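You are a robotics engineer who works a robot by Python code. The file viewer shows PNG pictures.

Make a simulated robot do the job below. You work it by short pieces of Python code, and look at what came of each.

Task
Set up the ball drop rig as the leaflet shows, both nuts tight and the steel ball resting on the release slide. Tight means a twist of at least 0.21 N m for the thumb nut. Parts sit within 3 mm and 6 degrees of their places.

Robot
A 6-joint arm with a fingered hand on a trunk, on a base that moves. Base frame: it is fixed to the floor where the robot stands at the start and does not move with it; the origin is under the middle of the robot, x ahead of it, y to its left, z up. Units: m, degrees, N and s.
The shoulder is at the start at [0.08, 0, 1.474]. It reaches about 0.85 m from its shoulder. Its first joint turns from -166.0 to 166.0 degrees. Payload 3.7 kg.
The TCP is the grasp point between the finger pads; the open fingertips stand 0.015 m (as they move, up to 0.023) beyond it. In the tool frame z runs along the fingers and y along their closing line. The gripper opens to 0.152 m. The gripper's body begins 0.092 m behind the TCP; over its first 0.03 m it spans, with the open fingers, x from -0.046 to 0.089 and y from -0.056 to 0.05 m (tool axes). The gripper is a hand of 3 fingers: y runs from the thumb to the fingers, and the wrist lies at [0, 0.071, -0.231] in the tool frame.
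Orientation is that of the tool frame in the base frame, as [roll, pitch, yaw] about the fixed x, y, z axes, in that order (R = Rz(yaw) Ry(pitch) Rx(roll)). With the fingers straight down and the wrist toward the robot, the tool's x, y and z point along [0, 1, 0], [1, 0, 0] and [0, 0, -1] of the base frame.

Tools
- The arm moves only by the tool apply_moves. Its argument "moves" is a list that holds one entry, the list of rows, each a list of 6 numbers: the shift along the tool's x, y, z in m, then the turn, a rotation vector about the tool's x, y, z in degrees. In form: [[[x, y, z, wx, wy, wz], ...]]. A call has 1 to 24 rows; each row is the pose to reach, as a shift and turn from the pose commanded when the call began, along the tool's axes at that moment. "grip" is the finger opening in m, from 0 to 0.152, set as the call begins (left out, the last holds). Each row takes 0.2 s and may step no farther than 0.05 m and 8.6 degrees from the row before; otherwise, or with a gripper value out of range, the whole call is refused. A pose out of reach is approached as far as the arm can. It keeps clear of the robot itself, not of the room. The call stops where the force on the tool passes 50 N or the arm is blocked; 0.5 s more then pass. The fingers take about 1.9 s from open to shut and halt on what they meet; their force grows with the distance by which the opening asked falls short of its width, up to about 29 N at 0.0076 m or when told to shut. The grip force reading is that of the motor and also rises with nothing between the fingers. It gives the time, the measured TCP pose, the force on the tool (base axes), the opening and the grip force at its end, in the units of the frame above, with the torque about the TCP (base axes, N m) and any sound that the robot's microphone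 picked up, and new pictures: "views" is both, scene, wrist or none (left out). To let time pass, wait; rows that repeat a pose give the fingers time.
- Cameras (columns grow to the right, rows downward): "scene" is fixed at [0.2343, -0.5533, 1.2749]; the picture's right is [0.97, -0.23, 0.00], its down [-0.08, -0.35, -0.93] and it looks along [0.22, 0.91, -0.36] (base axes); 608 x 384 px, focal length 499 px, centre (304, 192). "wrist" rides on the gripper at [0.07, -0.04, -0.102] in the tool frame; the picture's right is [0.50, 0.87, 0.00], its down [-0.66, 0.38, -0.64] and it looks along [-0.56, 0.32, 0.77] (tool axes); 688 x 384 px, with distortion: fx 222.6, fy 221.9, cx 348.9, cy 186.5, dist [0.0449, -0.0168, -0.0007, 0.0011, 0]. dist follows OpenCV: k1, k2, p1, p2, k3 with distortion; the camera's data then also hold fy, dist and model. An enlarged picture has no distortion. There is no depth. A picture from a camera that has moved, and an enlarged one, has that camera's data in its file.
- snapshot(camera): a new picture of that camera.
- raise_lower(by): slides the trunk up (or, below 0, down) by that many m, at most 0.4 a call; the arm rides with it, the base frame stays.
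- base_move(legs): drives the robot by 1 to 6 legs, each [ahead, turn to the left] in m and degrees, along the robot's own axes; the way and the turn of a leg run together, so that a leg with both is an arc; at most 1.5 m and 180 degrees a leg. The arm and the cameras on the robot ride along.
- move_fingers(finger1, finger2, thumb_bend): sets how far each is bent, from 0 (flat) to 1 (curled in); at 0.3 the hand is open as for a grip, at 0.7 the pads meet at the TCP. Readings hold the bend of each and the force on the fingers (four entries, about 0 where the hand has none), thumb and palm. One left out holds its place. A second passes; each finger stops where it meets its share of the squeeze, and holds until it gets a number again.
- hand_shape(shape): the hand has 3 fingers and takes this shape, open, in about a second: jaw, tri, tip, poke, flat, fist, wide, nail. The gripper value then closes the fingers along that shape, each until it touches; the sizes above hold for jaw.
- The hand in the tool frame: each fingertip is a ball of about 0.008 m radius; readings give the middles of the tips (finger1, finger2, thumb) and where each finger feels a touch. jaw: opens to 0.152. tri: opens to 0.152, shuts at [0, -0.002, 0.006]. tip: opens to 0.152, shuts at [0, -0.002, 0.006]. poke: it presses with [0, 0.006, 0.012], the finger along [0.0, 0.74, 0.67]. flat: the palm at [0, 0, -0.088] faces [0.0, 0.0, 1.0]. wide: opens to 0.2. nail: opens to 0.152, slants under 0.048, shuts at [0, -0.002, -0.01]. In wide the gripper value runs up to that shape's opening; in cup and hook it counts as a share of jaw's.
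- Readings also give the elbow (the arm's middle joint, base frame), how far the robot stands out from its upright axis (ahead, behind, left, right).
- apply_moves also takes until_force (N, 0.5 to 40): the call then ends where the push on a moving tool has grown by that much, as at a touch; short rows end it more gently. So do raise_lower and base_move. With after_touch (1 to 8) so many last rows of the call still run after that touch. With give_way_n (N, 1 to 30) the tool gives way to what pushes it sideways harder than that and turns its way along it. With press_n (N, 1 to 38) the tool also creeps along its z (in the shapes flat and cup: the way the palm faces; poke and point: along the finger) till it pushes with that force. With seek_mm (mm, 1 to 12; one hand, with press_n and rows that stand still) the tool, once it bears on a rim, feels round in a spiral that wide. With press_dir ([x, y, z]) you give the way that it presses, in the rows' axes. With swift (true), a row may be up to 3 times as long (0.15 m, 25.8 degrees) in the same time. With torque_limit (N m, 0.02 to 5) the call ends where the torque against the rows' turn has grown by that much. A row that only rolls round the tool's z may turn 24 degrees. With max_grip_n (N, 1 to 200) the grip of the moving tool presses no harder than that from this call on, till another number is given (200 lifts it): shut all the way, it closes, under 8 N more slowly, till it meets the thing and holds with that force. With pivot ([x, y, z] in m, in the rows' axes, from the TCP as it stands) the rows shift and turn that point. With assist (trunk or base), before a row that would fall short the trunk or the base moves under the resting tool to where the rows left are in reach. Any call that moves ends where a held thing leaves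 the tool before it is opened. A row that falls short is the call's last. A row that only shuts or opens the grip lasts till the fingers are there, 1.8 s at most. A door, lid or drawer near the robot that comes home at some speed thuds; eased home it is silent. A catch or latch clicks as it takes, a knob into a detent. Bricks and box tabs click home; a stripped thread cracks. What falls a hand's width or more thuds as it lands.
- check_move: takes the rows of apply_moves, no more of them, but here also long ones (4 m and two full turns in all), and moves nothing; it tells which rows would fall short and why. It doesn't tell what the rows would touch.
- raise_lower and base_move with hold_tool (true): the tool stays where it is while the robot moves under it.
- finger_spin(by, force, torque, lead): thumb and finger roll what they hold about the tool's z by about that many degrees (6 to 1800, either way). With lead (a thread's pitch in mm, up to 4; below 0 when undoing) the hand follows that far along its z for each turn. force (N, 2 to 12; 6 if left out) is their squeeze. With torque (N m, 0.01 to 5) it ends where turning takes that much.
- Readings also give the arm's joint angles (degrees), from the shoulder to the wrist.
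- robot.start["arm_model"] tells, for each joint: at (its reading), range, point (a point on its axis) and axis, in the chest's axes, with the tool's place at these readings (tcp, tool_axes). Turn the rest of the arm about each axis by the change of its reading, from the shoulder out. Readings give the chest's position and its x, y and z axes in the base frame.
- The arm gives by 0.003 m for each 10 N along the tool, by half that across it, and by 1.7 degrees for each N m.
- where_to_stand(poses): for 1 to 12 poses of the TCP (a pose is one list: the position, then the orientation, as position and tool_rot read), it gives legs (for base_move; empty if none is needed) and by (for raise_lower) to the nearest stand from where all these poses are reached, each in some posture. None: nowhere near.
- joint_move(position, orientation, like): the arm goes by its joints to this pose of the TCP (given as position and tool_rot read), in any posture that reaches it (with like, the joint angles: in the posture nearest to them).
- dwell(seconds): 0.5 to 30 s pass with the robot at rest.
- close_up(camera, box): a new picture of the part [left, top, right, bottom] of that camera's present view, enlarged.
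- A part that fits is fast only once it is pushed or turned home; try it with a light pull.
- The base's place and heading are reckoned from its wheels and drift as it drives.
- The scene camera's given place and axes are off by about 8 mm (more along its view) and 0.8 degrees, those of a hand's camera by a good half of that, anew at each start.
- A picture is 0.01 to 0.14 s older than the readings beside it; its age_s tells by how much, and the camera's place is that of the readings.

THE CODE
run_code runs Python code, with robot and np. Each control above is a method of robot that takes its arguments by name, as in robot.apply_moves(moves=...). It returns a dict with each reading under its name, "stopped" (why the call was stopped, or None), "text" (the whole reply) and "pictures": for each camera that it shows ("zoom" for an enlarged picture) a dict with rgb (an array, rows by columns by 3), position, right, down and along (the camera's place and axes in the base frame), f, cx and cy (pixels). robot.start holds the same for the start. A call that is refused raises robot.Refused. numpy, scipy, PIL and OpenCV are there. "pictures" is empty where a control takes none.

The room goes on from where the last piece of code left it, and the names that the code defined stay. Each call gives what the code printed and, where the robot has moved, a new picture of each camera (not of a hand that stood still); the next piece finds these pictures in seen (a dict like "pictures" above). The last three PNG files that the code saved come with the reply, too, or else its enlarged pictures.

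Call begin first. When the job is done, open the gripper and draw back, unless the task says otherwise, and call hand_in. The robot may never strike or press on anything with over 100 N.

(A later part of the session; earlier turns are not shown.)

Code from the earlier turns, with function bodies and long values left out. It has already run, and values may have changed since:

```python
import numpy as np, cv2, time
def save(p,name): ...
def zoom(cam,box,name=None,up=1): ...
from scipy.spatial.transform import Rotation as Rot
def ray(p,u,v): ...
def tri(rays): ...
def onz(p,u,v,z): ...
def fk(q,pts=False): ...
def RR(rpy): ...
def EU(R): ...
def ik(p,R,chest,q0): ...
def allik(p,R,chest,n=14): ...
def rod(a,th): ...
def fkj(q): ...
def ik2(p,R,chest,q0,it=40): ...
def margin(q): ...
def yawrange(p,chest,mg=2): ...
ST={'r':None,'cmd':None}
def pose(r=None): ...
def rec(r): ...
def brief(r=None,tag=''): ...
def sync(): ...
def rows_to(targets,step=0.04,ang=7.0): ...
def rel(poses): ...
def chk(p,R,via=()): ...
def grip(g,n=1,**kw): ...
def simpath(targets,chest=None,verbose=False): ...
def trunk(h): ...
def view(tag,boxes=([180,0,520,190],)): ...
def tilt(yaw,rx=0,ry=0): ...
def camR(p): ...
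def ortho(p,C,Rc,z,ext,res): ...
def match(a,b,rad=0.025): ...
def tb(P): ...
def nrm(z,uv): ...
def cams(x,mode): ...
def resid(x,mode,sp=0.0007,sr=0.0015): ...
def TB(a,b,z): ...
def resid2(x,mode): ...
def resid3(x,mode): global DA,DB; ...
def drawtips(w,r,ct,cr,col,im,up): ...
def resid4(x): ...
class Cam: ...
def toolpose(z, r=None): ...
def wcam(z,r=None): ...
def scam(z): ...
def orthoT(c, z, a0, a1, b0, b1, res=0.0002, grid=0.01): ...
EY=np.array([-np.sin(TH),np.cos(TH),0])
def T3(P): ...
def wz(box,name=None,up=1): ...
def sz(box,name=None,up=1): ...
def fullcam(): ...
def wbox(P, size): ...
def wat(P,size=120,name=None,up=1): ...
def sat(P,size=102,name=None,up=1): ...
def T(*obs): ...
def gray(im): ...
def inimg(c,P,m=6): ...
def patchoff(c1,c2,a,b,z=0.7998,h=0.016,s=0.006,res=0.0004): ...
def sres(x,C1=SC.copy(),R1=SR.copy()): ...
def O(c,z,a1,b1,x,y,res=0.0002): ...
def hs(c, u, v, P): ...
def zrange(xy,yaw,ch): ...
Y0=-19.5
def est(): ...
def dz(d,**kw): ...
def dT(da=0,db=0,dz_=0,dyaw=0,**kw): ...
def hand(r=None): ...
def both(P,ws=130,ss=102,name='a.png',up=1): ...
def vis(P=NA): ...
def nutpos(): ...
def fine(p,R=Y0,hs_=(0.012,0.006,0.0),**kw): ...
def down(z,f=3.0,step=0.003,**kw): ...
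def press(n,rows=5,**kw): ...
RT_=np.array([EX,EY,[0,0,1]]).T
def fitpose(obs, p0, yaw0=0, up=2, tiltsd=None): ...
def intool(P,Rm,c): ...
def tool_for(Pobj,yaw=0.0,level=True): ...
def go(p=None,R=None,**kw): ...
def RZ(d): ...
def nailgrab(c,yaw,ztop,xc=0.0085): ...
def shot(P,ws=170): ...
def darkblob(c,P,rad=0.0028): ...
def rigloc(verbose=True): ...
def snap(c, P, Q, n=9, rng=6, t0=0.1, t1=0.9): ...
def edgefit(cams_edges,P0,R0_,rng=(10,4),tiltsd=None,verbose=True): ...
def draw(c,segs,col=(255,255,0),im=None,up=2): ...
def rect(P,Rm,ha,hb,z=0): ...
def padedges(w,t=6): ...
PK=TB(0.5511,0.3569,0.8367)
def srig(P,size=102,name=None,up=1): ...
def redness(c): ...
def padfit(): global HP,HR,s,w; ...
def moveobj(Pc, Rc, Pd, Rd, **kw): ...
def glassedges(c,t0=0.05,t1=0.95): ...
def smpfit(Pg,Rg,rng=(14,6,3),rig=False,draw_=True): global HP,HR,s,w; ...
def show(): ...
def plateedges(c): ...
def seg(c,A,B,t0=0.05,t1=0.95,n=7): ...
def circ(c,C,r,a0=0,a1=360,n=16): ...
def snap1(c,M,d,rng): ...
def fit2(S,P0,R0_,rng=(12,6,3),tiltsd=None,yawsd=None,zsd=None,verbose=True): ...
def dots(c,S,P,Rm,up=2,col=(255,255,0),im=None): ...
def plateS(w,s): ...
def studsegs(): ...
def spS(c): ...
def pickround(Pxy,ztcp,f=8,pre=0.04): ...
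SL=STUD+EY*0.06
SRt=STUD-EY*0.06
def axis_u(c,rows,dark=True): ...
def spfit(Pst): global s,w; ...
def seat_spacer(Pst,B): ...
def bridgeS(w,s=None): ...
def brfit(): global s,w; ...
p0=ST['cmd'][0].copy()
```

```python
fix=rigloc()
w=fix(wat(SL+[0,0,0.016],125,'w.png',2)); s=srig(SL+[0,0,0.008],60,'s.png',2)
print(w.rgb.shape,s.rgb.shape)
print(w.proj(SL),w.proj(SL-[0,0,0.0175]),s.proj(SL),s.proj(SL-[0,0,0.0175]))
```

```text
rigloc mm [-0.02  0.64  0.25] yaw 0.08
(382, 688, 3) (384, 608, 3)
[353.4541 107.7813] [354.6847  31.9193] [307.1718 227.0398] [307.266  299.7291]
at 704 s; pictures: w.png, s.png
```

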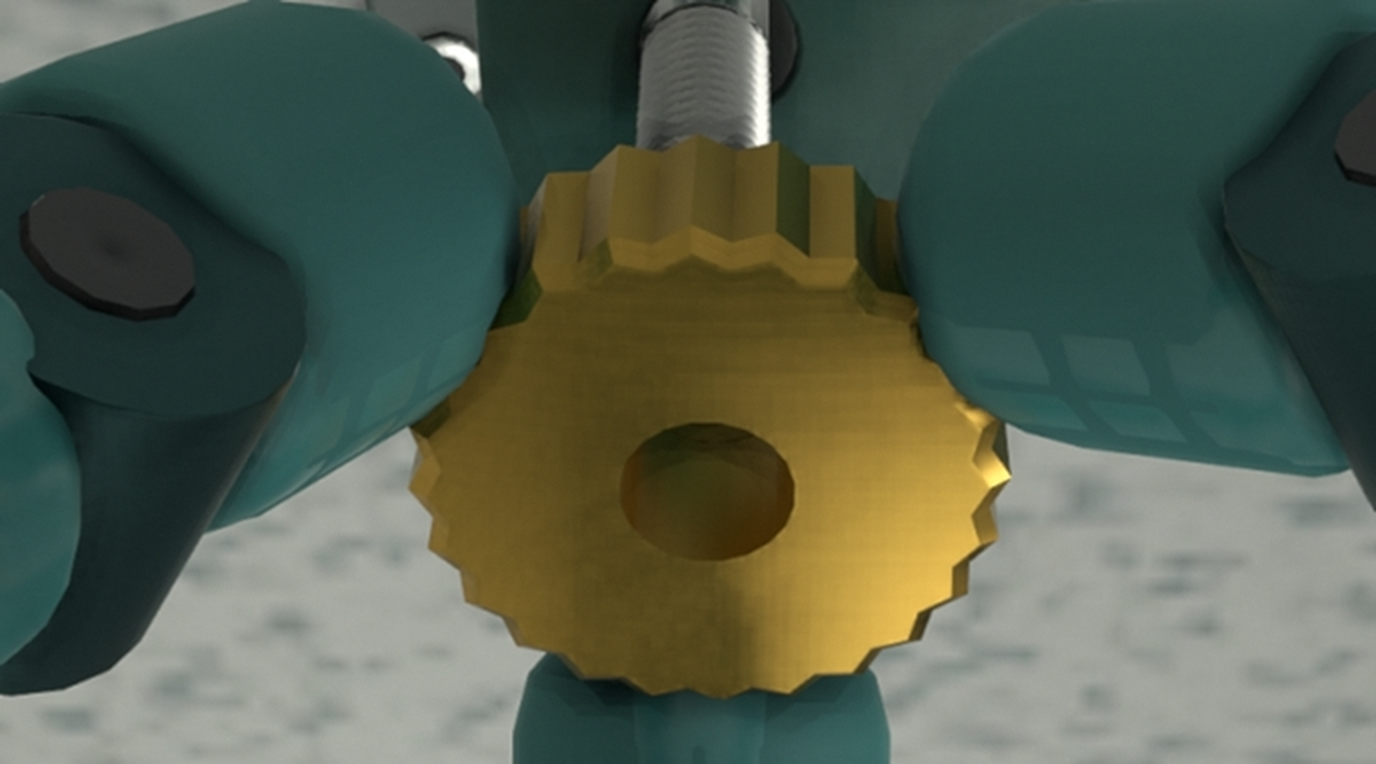

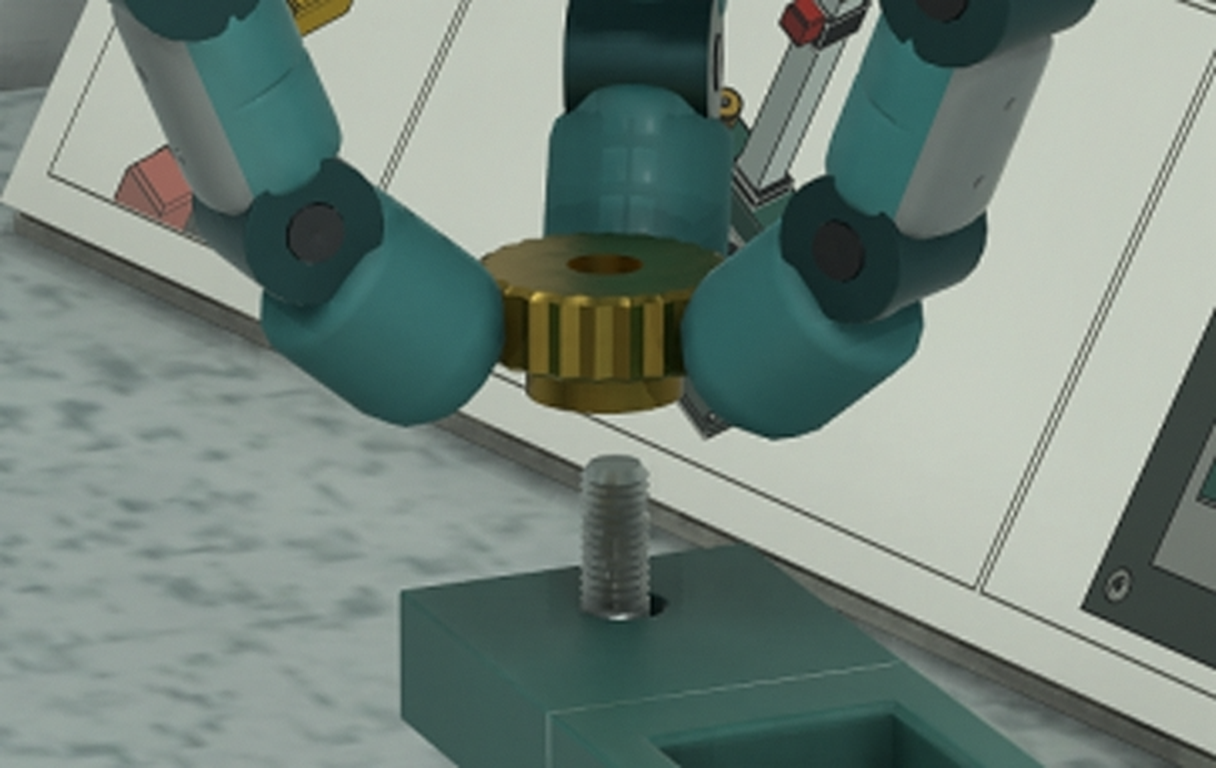

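```python
print(T((w,708/2,490/2),(s,604.5/2,264/2)))
Pn=TB(*T((w,708/2,490/2),(s,604.5/2,264/2))[0])
S_=circ(w,(0,0,0),4.35,0,360,16)+circ(s,(0,0,0),4.35,0,360,12)+circ(s,(0,0,-15),9,170,320,9)
P,Rm=fit2(S_,Pn,RT_,rng=(10,5,3),yawsd=0.01,tiltsd=2)
HP,HR=intool(P,Rm,w); print(HP,np.degrees(Rot.from_matrix(HR).as_euler('xyz')))
a_=dots(w,S_+circ(w,(0,0,-1),15,0,360,48)+circ(w,(0,0,-10),15,-60,60,17),P,Rm,up=2); save(a_,'w.png'); b_=dots(s,S_,P,Rm,up=2); save(b_,'s.png')
print(T3(P+Rm@[0,0,-0.015]-SL)*1000)
```

```text
(array([0.5497, 0.4166, 0.9294]), array([0.12, 0.12]))
  fit [0.5494 0.4166 0.9294] rot [-1.62  1.46 -0.  ] n 37 res med/max 0.08 0.52
[-0.001   0.001   0.0023] [178.7294  -1.4443 -30.1654]
[-2.0395 -0.701   7.9269]
at 704 s; pictures: w.png, s.png
```

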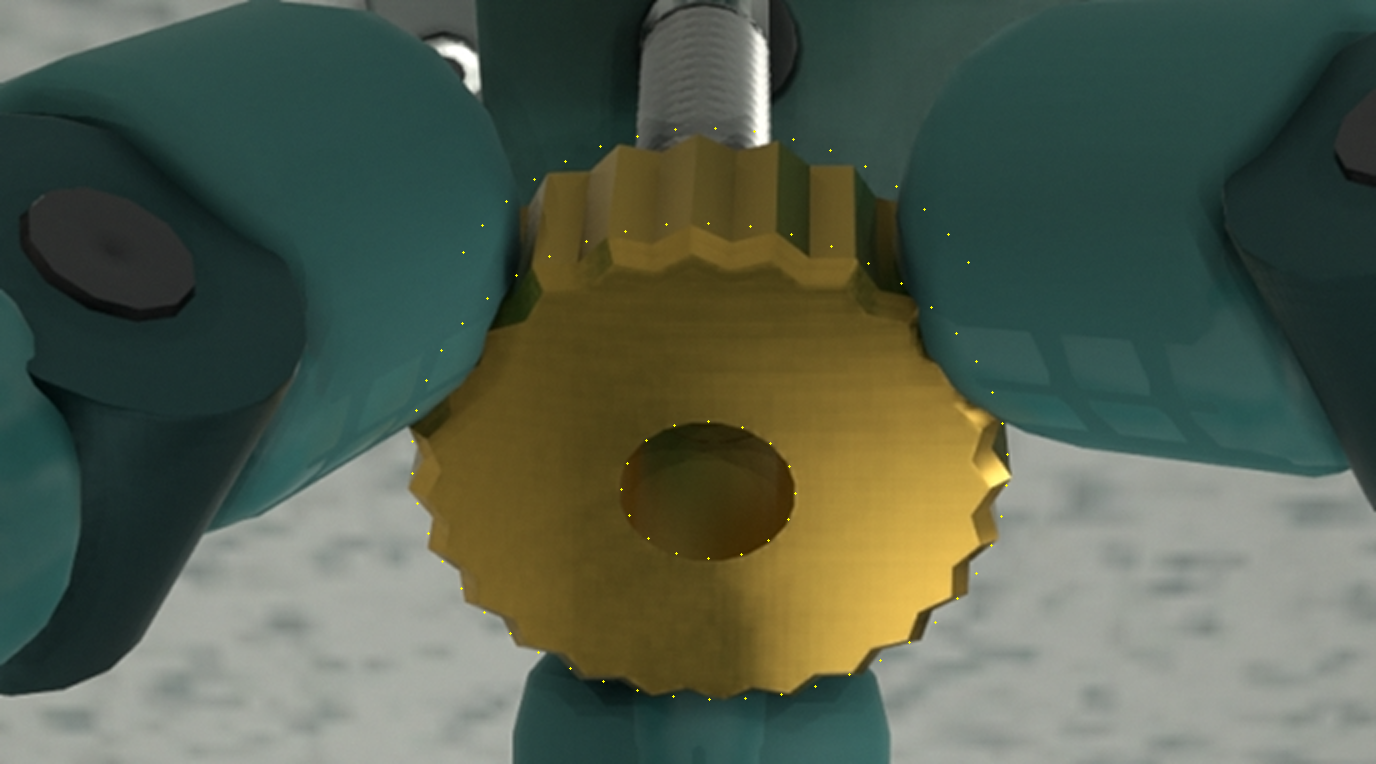

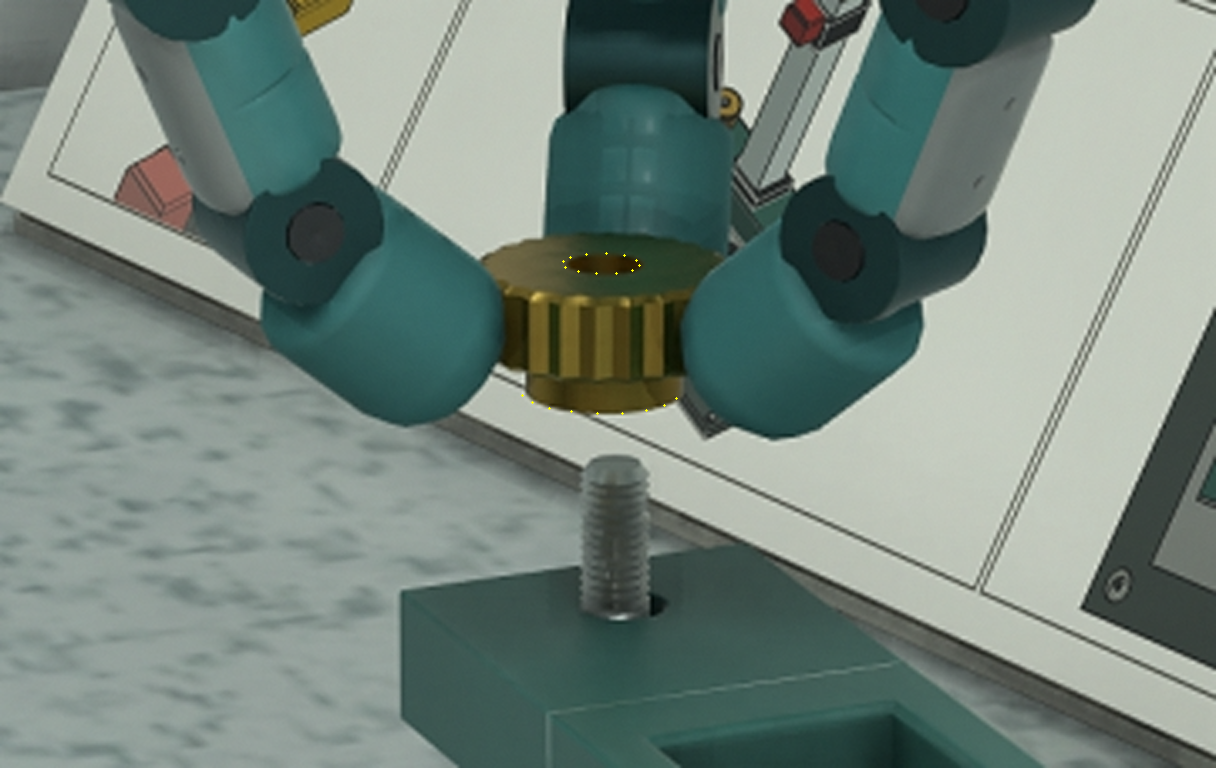

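```python
def nutfit(Pst):
    global w,s
    fix=rigloc(); p,R=est(); Pn=p+R@HP
    w=fix(wat(Pn-[0,0,0.012],140)); s=srig(Pst+[0,0,0.004],60)
    S_=circ(w,(0,0,0),4.3,0,360,16)+circ(s,(0,0,0),4.3,0,360,12)
    P,Rm=fit2(S_,w.tp+w.tR@HP,RT_,rng=(16,10,5,3),yawsd=0.01,tiltsd=0.3)
    print('  top - stud top',(T3(P-Pst)*1000).round(2),'HP',intool(P,Rm,w)[0])
    a_=dots(w,S_,P,Rm,up=1);b_=dots(s,S_,P,Rm,up=1)
    a_=draw(w,[(Pst+EY*j*0.004+[0,0,.016],Pst+EY*j*0.004-[0,0,0.018]) for j in(-1,1)],(0,255,255),a_,1)
    n=np.cross(Pst-s.C,[0,0,1]);n/=np.linalg.norm(n); b_=draw(s,[(Pst+n*j*0.004+[0,0,.02],Pst+n*j*0.004-[0,0,0.018]) for j in(-1,1)],(0,255,255),b_,1)
    im=np.zeros((384,1296,3),np.uint8); im[:a_.shape[0],:a_.shape[1]]=a_; im[:b_.shape[0],688:688+b_.shape[1]]=b_; save(im,'a.png')
    return P
dT(0.0016,0.0004,-0.006,step=0.003,hold=2); hand()
P=nutfit(SL)
```

```text
T [0.5524 0.4166 0.9269] rot [179.8, -0.1, -19.7] F [0.16, -0.54, -0.9] Tq [-0.04, 0.0, -0.03] op 0.0253 gf 7.9 ff [7.5, 7.6, 0.1, 0.0, 8.1, 0.0] r [21.0, 21.8, 19.8] z [5.5, 5.0, 6.9] touch [[0.0121, 0.0076, 0.0059], [-0.0142, 0.0074, 0.0053], [0.0012, -0.0137, 0.006]] stop: None []
  rigloc mm [ 0.34  0.47 -0.26] yaw 0.02
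  fit [0.5507 0.4168 0.9237] rot [-0.28  0.67  0.  ] n 28 res med/max 0.13 0.52
  top - stud top [-0.37 -0.13 17.16] HP [-0.0012  0.0011  0.0025]
at 705 s; pictures: scene, wrist, a.png
```

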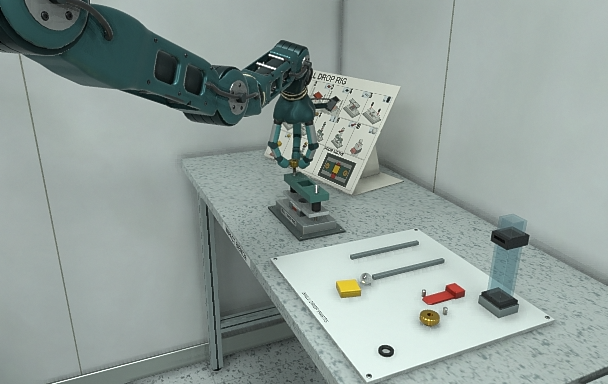

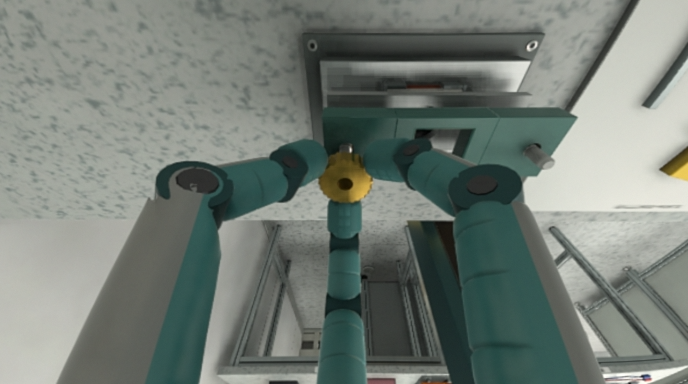

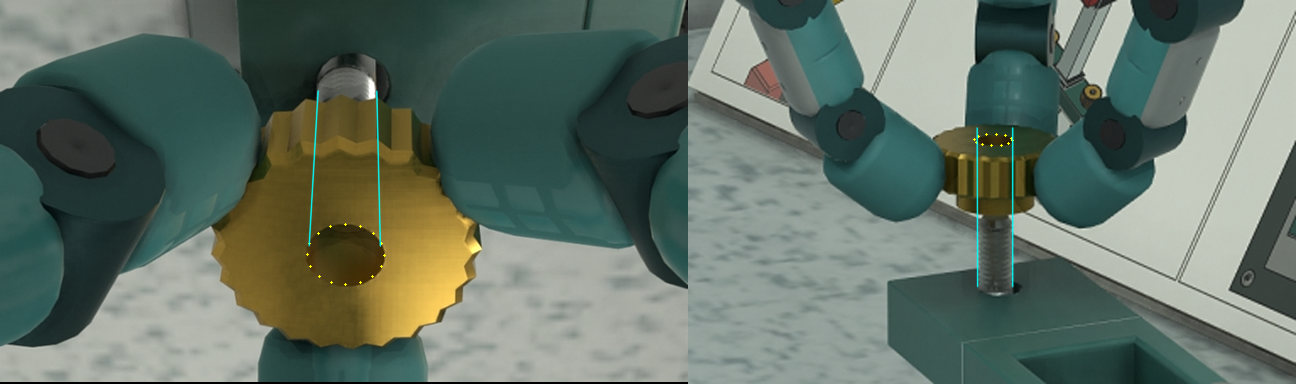

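```python
dT(0.0002,0.0001,0,hold=1)
r=down(0.916,f=2.5,step=0.001); hand()
P=nutfit(SL)
```

```text
T [0.553  0.4177 0.9161] rot [179.7, -0.1, -19.7] F [-1.2, -0.5, -1.1] Tq [0.02, 0.05, -0.01] op 0.0248 gf 7.9 ff [6.7, 7.1, 0.1, 0.0, 7.8, 0.0] r [19.3, 22.1, 19.8] z [4.9, 6.1, 6.9] touch [[0.0124, 0.0078, 0.0058], [-0.0138, 0.0066, 0.0056], [0.0018, -0.0137, 0.0066]] stop: None []
  rigloc mm [ 0.08  0.1  -0.25] yaw 0.04
  fit [0.5517 0.4173 0.9137] rot [-0.34  0.17 -0.  ] n 25 res med/max 0.08 0.48
  top - stud top [0.59 0.41 7.25] HP [-0.0013  0.0012  0.0025]
at 709 s; pictures: scene, wrist, a.png
```

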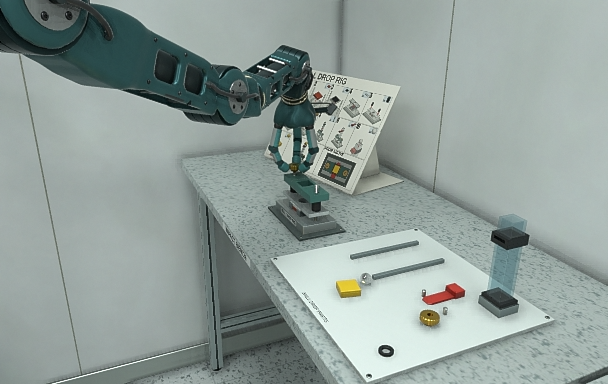

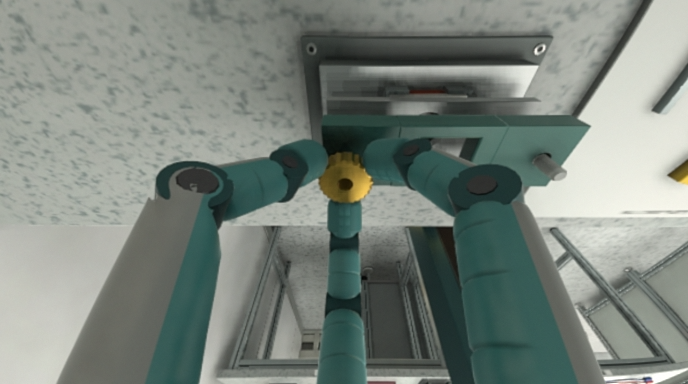

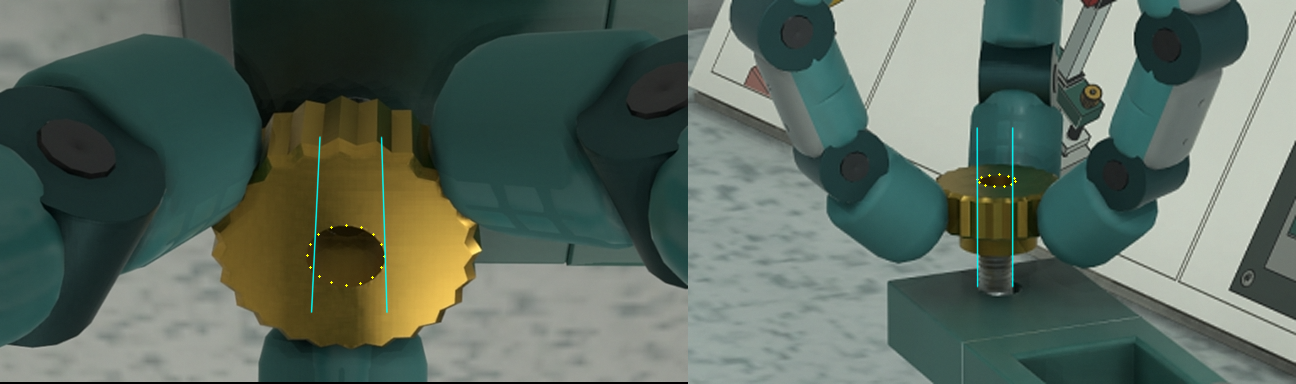

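```python
dT(-0.0006,-0.0003,0,hold=2); hand()
r=down(0.905,f=2.5,step=0.001); hand()
r=rec(robot.dwell(seconds=0.5)); hand()
P=nutfit(SL)
```

```text
T [0.5526 0.4173 0.9158] rot [179.8, -0.1, -19.7] F [-0.59, 0.75, -0.18] Tq [0.03, 0.02, 0.02] op 0.0251 gf 8.6 ff [6.7, 7.2, 0.0, 0.0, 8.1, 0.0] r [19.3, 22.1, 19.8] z [4.9, 6.1, 6.9] touch [[0.0122, 0.0076, 0.0063], [-0.0139, 0.0074, 0.0061], [0.0011, -0.0139, 0.006]] stop: None []
  [go] stopped in row 6: the force on the tool changed by as much as was asked; the commanded pose now lies on the row's line, as far along as the tool got []
  T [0.5506 0.4175 0.9113] rot [179.8, -0.1, -19.7] F [-0.1, 1.6, -0.9] Tq [0.05, -0.02, -0.02] op 0.0256 gf 8.4 ff [6.7, 7.3, 0.0, 0.0, 8.4, 0.0] r [19.3, 22.1, 19.6] z [4.9, 6.1, 6.1] touch [[0.0114, 0.0077, 0.0041], [-0.0141, 0.0062, 0.0051], [0.0011, -0.0143, 0.0062]] stop: stopped in row 6: the force on the tool changed by as much as was asked; the commanded pose now lies on the row's line, as far along as the tool got []
  T [0.5506 0.4176 0.9113] rot [179.8, -0.1, -19.7] F [-0.03, 1.74, -1.83] Tq [0.07, 0.0, 0.02] op 0.0253 gf 11.7 ff [9.0, 9.7, 0.1, 0.1, 11.1, 0.0] r [19.3, 21.0, 19.0] z [4.9, 5.4, 6.4] touch [[0.0125, 0.0077, 0.0043], [-0.0138, 0.0071, 0.0057], [0.0017, -0.0139, 0.0057]] stop: None []
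  rigloc mm [ 1.22  0.8  -0.28] yaw 0.02
  fit [0.5509 0.4171 0.9079] rot [-0.09  0.02 -0.  ] n 27 res med/max 0.09 0.46
  top - stud top [-0.22  0.22  1.36] HP [-0.0009  0.001   0.0024]
at 712 s; pictures: scene, wrist, a.png
```

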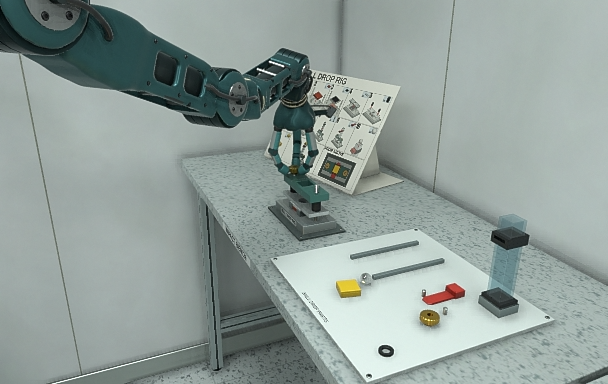

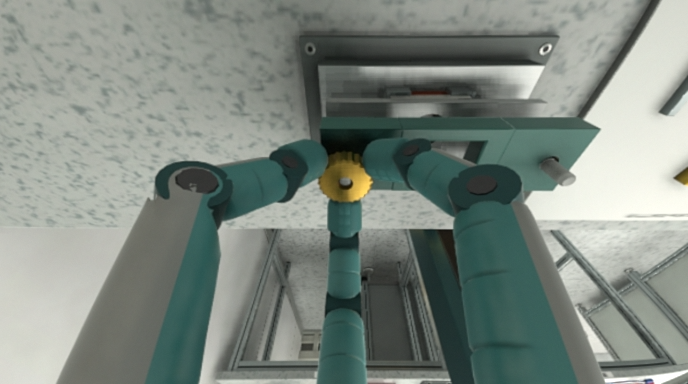

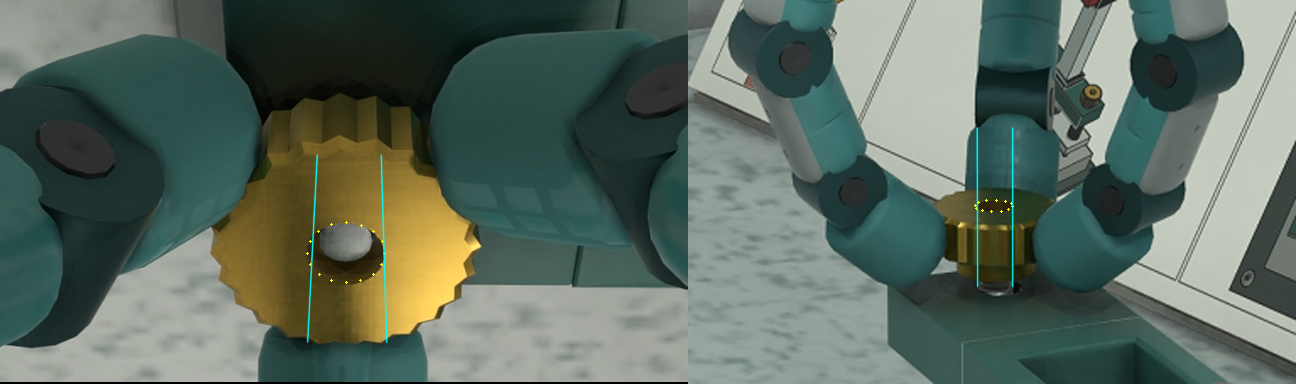

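```python
r=rec(robot.finger_spin(by=360,force=6,torque=0.06,lead=1.25)); print(r['text']); sync()
P=nutfit(SL)
```

```text
time: 714.7
position: [0.4653, 0.5108, 0.9117]
tool_rot: [179.8, -0.1, -19.7]
wrist_force: [0.5, 1.2, 0.1]
mean force: [0.34, 1.52, -0.65]
wrist_torque: [0.07, 0.0, 0.0]
opening: 0.0256
grasp_force: 4.1
shape: tip
bend: [0.64, 0.63, 0.64]
finger forces: [3.0, 3.5, 0.1, 0.0, 4.2, 0.0]
fingertips: [[0.0178, 0.0102, 0.0065], [-0.0192, 0.0117, 0.0072], [0.0009, -0.0203, 0.0058]]
touch: [[0.0122, 0.0079, 0.0057], [-0.0144, 0.0073, 0.0062], [0.001, -0.014, 0.0062]]
joint angles: [-50.8, 58.7, 0.0, 42.3, 13.7, -63.5, 158.5]
elbow: [0.276, 0.2389, 1.1267]
trunk travel left (down, up): [-0.634, 0.206]
robot x, y, heading: [-0.0018, 0.0031, -0.0]
stands out: [0.574, 0.268, 0.576, 0.304]
chest position: [0.001, 0.0004, 1.2745]
chest axes: [[1.0, 0.0, -0.0001], [0.0, 1.0, -0.0005], [0.0001, 0.0005, 1.0]]
fingers rolled: 0.0
strokes: 0
stopped: the wrist has no room to roll
  rigloc mm [ 1.25  0.75 -0.35] yaw -0.0
  fit [0.5509 0.4171 0.9079] rot [-0.11  0.08 -0.  ] n 28 res med/max 0.11 0.44
  top - stud top [-0.22  0.18  1.35] HP [-0.0009  0.0008  0.0027]
at 715 s; pictures: scene, wrist, a.png
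```

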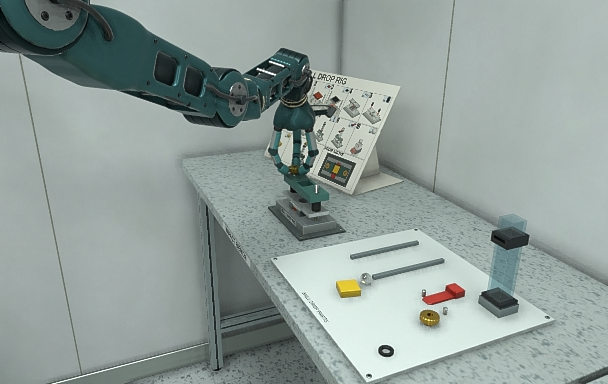

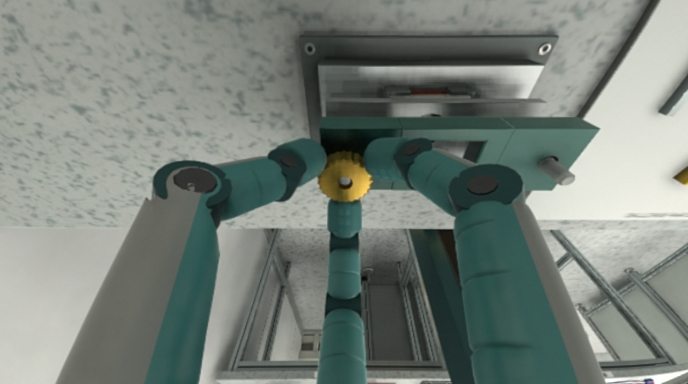

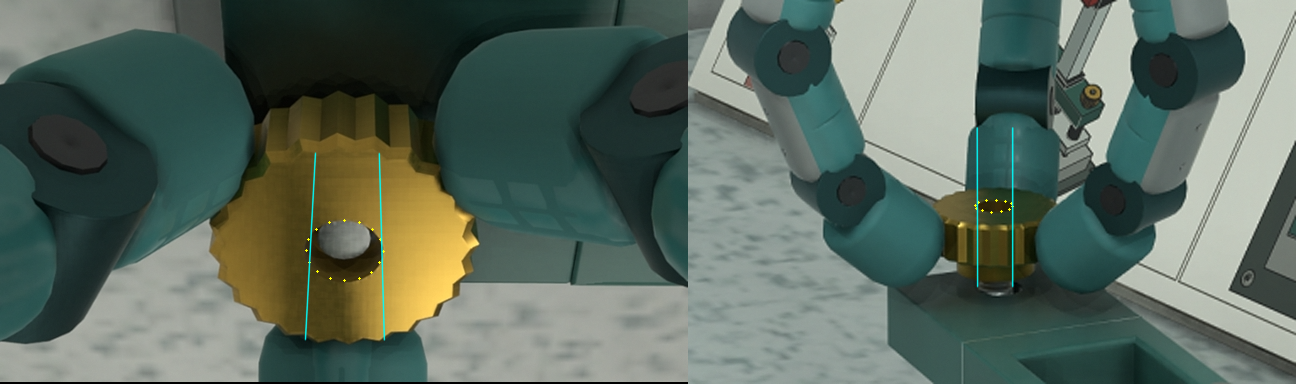

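```python
for ch in (1.2745,1.25,1.23,1.2):
    print(ch,[ (y,simpath([(ST['cmd'][0],Y0),(ST['cmd'][0],y)],chest=[0,0,ch])[0]) for y in (-25,-20,10,20,30,40,50,60,70)])
r=grip(0.036,3); hand()
P=nutfit(SL)
```

```text
1.2745 [(-25, np.float64(6.8)), (-20, np.float64(13.0)), (10, -99), (20, -99), (30, -99), (40, -99), (50, -99), (60, -99), (70, -99)]
1.25 [(-25, np.float64(6.1)), (-20, np.float64(11.9)), (10, np.float64(12.5)), (20, -99), (30, -99), (40, -99), (50, -99), (60, -99), (70, -99)]
1.23 [(-25, np.float64(5.5)), (-20, np.float64(11.1)), (10, np.float64(11.7)), (20, -99), (30, -99), (40, -99), (50, -99), (60, -99), (70, -99)]
1.2 [(-25, np.float64(4.8)), (-20, np.float64(10.1)), (10, np.float64(10.7)), (20, np.float64(10.7)), (30, -99), (40, -99), (50, -99), (60, -99), (70, -99)]
  T [0.5513 0.4177 0.9113] rot [179.7, -0.1, -19.7] F [0.17, 0.46, 0.0] Tq [-0.03, -0.01, -0.03] op 0.0333 gf 0.0 ff [0.0, 0.0, 0.0, 0.1, 0.1, 0.1] r [26.1, 25.0, 25.7] z [6.6, 6.2, 6.6] touch None stop: None []
  rigloc mm [ 0.49 -0.08 -0.24] yaw 0.01
  fit [0.5509 0.417  0.9079] rot [-0.1   0.08 -0.  ] n 28 res med/max 0.1 0.4
  top - stud top [-0.2   0.1   1.37] HP [-0.001   0.0009  0.0032]
at 716 s; pictures: scene, wrist, a.png
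```

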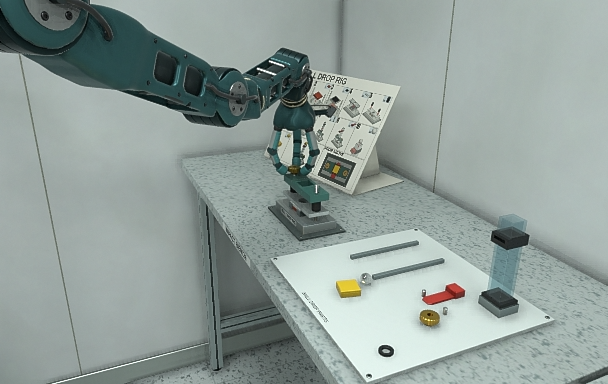

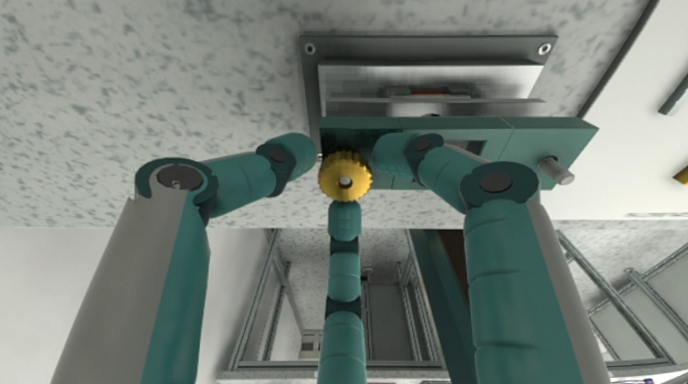

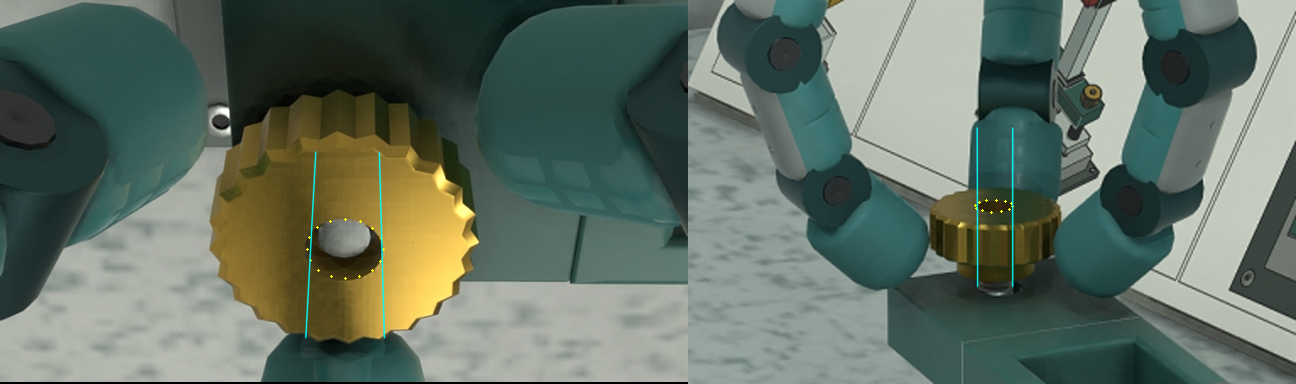

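```python
for ch in (1.22,1.2,1.17,1.14,1.1,1.05):
    print(ch,[ (y,float(simpath([(ST['cmd'][0],Y0),(ST['cmd'][0],y)],chest=[0,0,ch])[0])) for y in (-28,-25,-20,10,15,20,25,30,35,40,50)])
r=robot.check_move(moves=[[[0,0,0,0,0,-a] for a in (10,20,30,35,40,45,50,55,60)]]); print(r['text'])
```

```text
1.22 [(-28, 1.9), (-25, 5.3), (-20, 10.8), (10, 11.3), (15, 11.3), (20, -99.0), (25, -99.0), (30, -99.0), (35, -99.0), (40, -99.0), (50, -99.0)]
1.2 [(-28, 1.6), (-25, 4.8), (-20, 10.1), (10, 10.7), (15, 10.7), (20, 10.7), (25, -99.0), (30, -99.0), (35, -99.0), (40, -99.0), (50, -99.0)]
1.17 [(-28, 1.2), (-25, 4.2), (-20, 9.3), (10, 9.8), (15, 9.8), (20, 9.8), (25, -99.0), (30, -99.0), (35, -99.0), (40, -99.0), (50, -99.0)]
1.14 [(-28, 0.8), (-25, 3.7), (-20, 8.6), (10, 9.1), (15, 9.1), (20, 9.1), (25, -99.0), (30, -99.0), (35, -99.0), (40, -99.0), (50, -99.0)]
1.1 [(-28, 0.4), (-25, 3.2), (-20, 7.9), (10, 8.3), (15, 8.3), (20, 8.3), (25, -99.0), (30, -99.0), (35, -99.0), (40, -99.0), (50, -99.0)]
1.05 [(-28, 0.0), (-25, 2.7), (-20, 7.3), (10, 7.7), (15, 7.7), (20, -99.0), (25, -99.0), (30, -99.0), (35, -99.0), (40, -99.0), (50, -99.0)]
would fall short: row 4, 5, 6, 7, 8, 9 (row 4: the arm is stretched; short by 0.002 m and 5.0 degrees; no clear posture reaches the last pose from here; it does with the base 0.2 m ahead and 0.0 to the left; it does with the tool turned by [19.0, -23.0, 0.0] degrees about the base axes; with assist the robot looks for a place from which the rows are in reach)
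fingertips at the last pose, as now bent (base frame): [[0.492, 0.515, 0.905], [0.458, 0.486, 0.905], [0.45, 0.53, 0.904]]
at 716 s; pictures: scene, wrist
```

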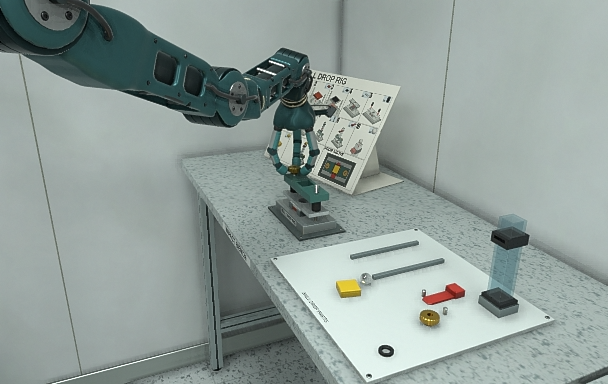

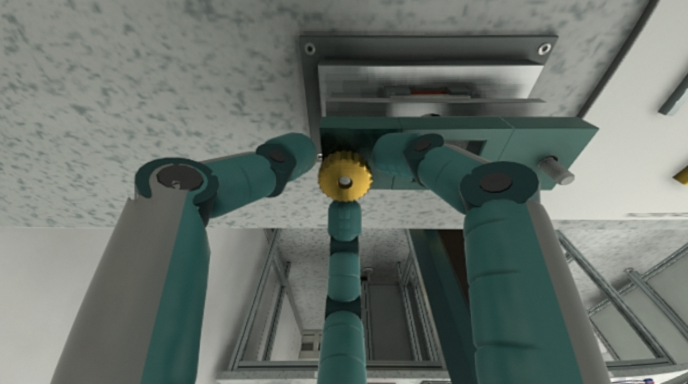

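```python
grip(0.048,3)
c0=ST['cmd']
trunk(1.205)
go(np.r_[SL[:2],0.911],Y0,hold=2); hand()
P=nutfit(SL)
```

```text
trunk [-0.0003, 0.0001, 1.2077] None moved [ 0.0011 -0.0007  0.0006]
  T [0.5515 0.4159 0.9089] rot [-179.8, -0.1, -19.7] F [0.34, -0.56, 0.02] Tq [0.02, 0.02, -0.02] op 0.0485 gf 0.0 ff [0.1, 0.1, 0.0, 0.0, 0.0, 0.0] r [32.3, 32.2, 32.2] z [6.1, 5.3, 5.5] touch None stop: None []
  rigloc mm [-0.01  1.31 -0.32] yaw 0.03
  fit [0.5509 0.4171 0.9079] rot [-0.14  0.04 -0.  ] n 27 res med/max 0.09 0.41
  top - stud top [-0.17  0.16  1.35] HP [-0.001   0.0004  0.0019]
at 720 s; pictures: scene, wrist, a.png
```

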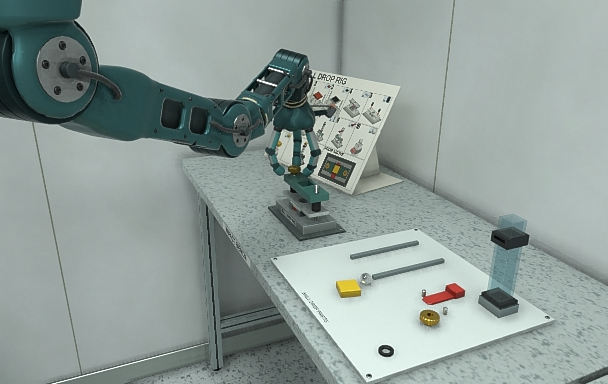

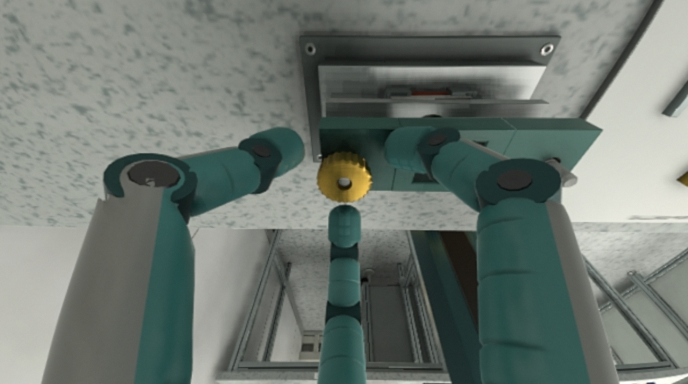

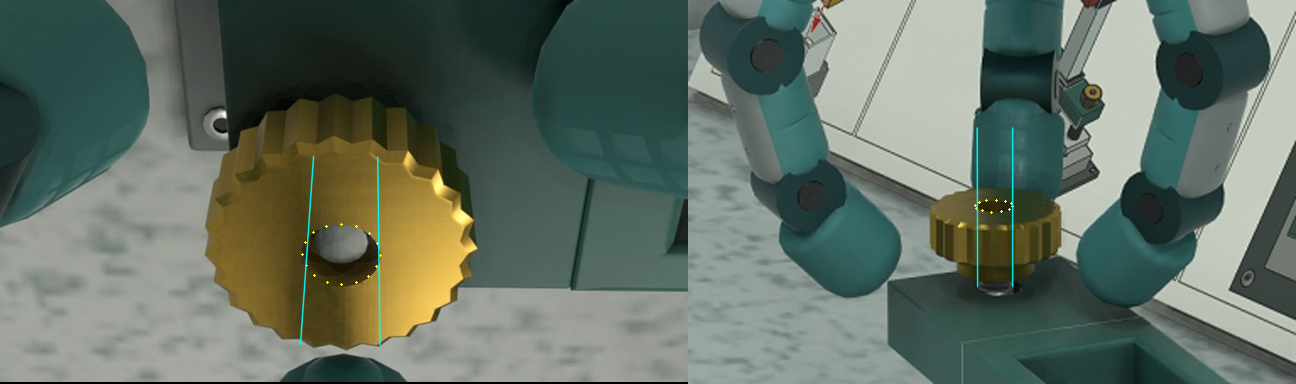

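```python
pc=ST['cmd'][0]+ST['cmd'][1]@[-0.0008,0.0003,0]; pc[2]=0.9112
def stroke(pc,y1,y0,f=7,tl=0.08,ang=8,sink=0.0,verbose=True,op=0.037):
    grip(op,2)
    go(pc,y1,ang=20,hold=1)
    grip(0.0,3,max_grip_n=f)
    if verbose: hand()
    r=go(pc-[0,0,sink],y0,ang=ang,torque_limit=tl)
    if verbose: hand()
    return r
for i in range(2):
    r=stroke(pc,15,-22,ang=5)
    if r['stopped']: break
P=nutfit(SL)
```

```text
T [0.5497 0.4174 0.9094] rot [-179.9, 0.2, 14.7] F [-0.27, 0.16, 0.41] Tq [0.01, 0.01, -0.01] op 0.0265 gf 5.1 ff [5.0, 5.0, 0.1, 0.0, 4.0, 0.1] r [20.1, 19.6, 21.5] z [6.0, 6.0, 6.1] touch [[0.0126, 0.0083, 0.0064], [-0.0127, 0.0071, 0.0057], [0.0003, -0.0144, 0.006]] stop: None []
  T [0.5496 0.4176 0.9098] rot [-179.9, 0.2, -22.1] F [0.6, -1.3, -0.1] Tq [0.01, -0.02, 0.02] op 0.025 gf 4.8 ff [4.3, 4.6, 0.0, 0.0, 3.6, 0.0] r [21.1, 19.6, 21.5] z [6.1, 6.0, 6.1] touch [[0.0134, 0.0077, 0.006], [-0.0129, 0.007, 0.0063], [0.0, -0.0139, 0.006]] stop: None []
  T [0.5491 0.4179 0.9089] rot [-179.8, 0.2, 14.7] F [0.39, -0.25, 0.07] Tq [0.0, 0.0, -0.02] op 0.0263 gf 5.6 ff [5.3, 5.3, 0.0, 0.0, 3.7, 0.0] r [22.1, 20.2, 20.0] z [6.0, 6.2, 5.3] touch [[0.0141, 0.0072, 0.0061], [-0.0124, 0.0075, 0.0065], [0.0001, -0.0139, 0.005]] stop: None []
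  T [0.5511 0.4171 0.9091] rot [179.9, -0.1, -22.0] F [-0.6, -0.2, 0.5] Tq [-0.04, 0.02, -0.01] op 0.0261 gf 6.9 ff [6.4, 6.4, 0.0, 0.1, 4.8, 0.0] r [21.3, 20.2, 20.0] z [6.1, 6.2, 5.3] touch [[0.0132, 0.0079, 0.0057], [-0.0116, 0.0069, 0.0066], [-0.0007, -0.0144, 0.0045]] stop: None []
  rigloc mm [-0.07  0.1   0.65] yaw 0.1
  fit [0.5509 0.4172 0.9076] rot [-0.2   0.04 -0.  ] n 28 res med/max 0.1 0.47
  top - stud top [-0.16  0.31  1.08] HP [0.0004 0.0009 0.0017]
at 731 s; pictures: scene, wrist, a.png
```

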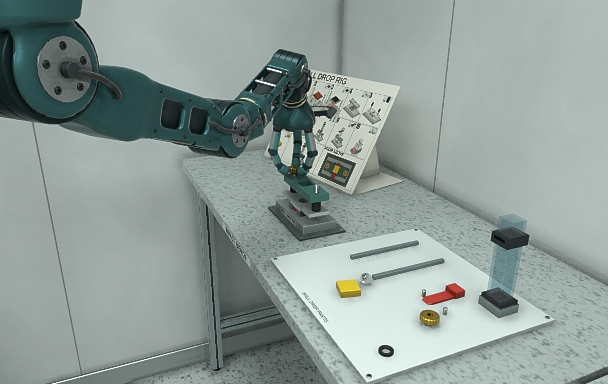

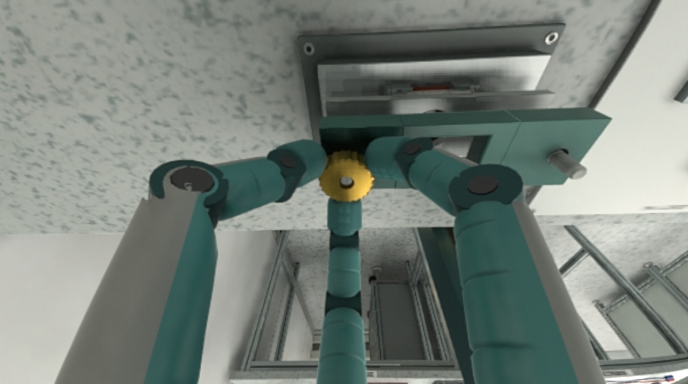

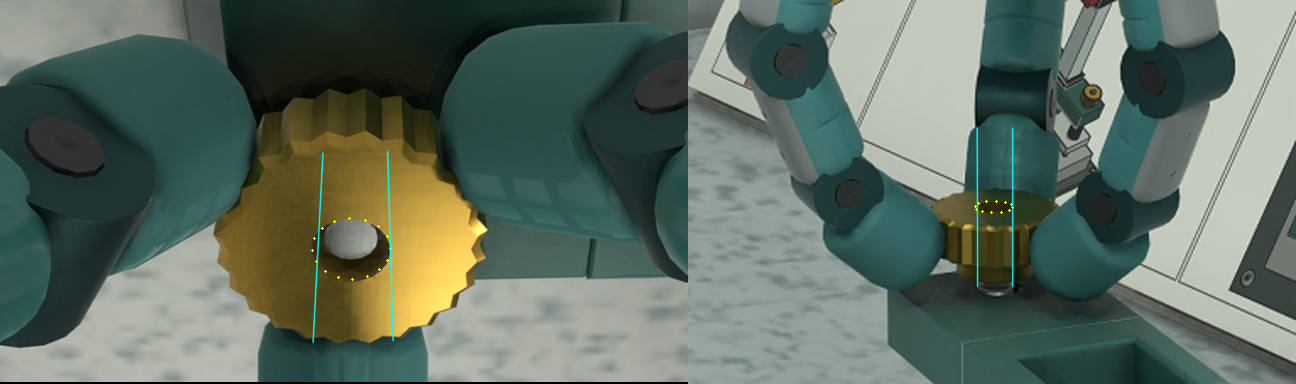

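```python
pc[2]=0.9115
for i in range(14):
    pc[2]-=0.000128
    r=stroke(pc,15,-22,ang=8,verbose=False,tl=0.09)
    if r['stopped']: hand(); break
print(i); hand()
P=nutfit(SL)
```

```text
13
  T [0.5504 0.4173 0.9081] rot [-179.9, 0.0, -22.1] F [0.4, -0.7, 0.8] Tq [-0.01, -0.01, 0.01] op 0.0285 gf 6.8 ff [5.4, 5.3, 0.0, 0.0, 4.5, 0.0] r [20.6, 20.6, 21.4] z [5.5, 6.3, 5.5] touch [[0.0126, 0.007, 0.0058], [-0.0116, 0.0077, 0.0061], [-0.0008, -0.0152, 0.005]] stop: None []
  rigloc mm [0.23 0.53 0.17] yaw 0.01
  fit [0.5497 0.4164 0.9057] rot [-6.09  1.17 -0.  ] n 21 res med/max 0.15 2.07
  top - stud top [-1.37 -0.52 -0.79] HP [-0.0006  0.0016  0.0028]
at 810 s; pictures: scene, wrist, a.png
```

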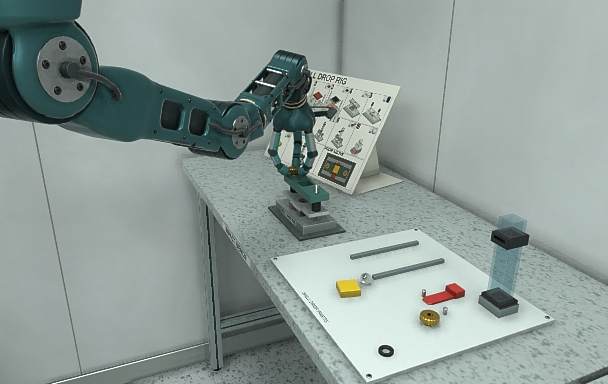

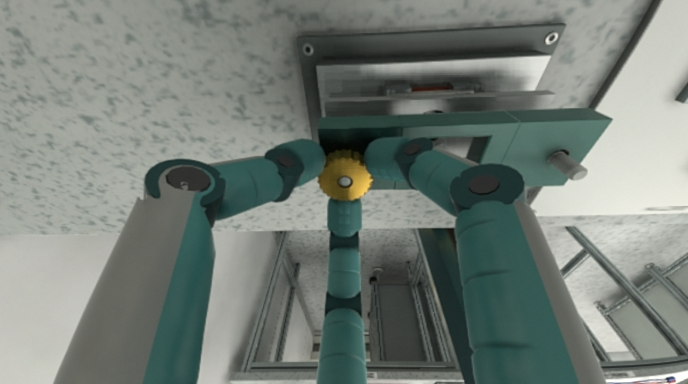

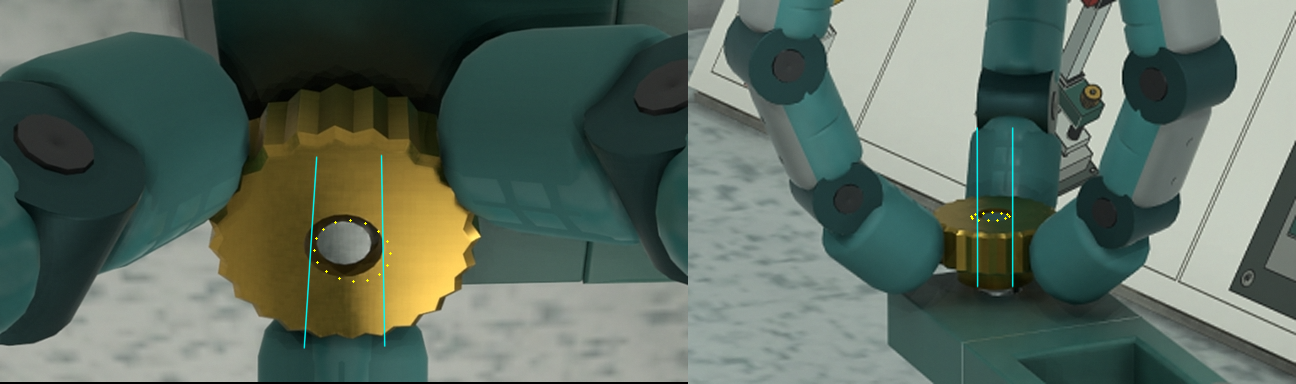

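```python
for i in range(10):
    pc[2]-=0.000128
    r=stroke(pc,15,-22,ang=8,verbose=False,tl=0.07)
    if r['stopped']: hand(); break
print(i); hand()
grip(0.048,3); go(np.r_[pc[:2],0.95],Y0,step=0.01)
w=wat(SL-[0,0,0.012],100,'w.png',2); s=srig(PK+[0,0,0.04],102,'s.png',2)
```

```text
9
  T [0.5502 0.4179 0.9078] rot [-179.9, 0.2, -22.1] F [-0.3, -0.4, -0.7] Tq [0.0, -0.02, 0.04] op 0.025 gf 6.6 ff [7.1, 6.6, 0.0, 0.1, 5.5, 0.0] r [20.9, 20.6, 20.0] z [5.7, 6.0, 5.7] touch [[0.0132, 0.0076, 0.0062], [-0.0127, 0.0071, 0.0061], [0.0013, -0.0138, 0.0061]] stop: None []
at 870 s; pictures: scene, wrist, w.png, s.png
```

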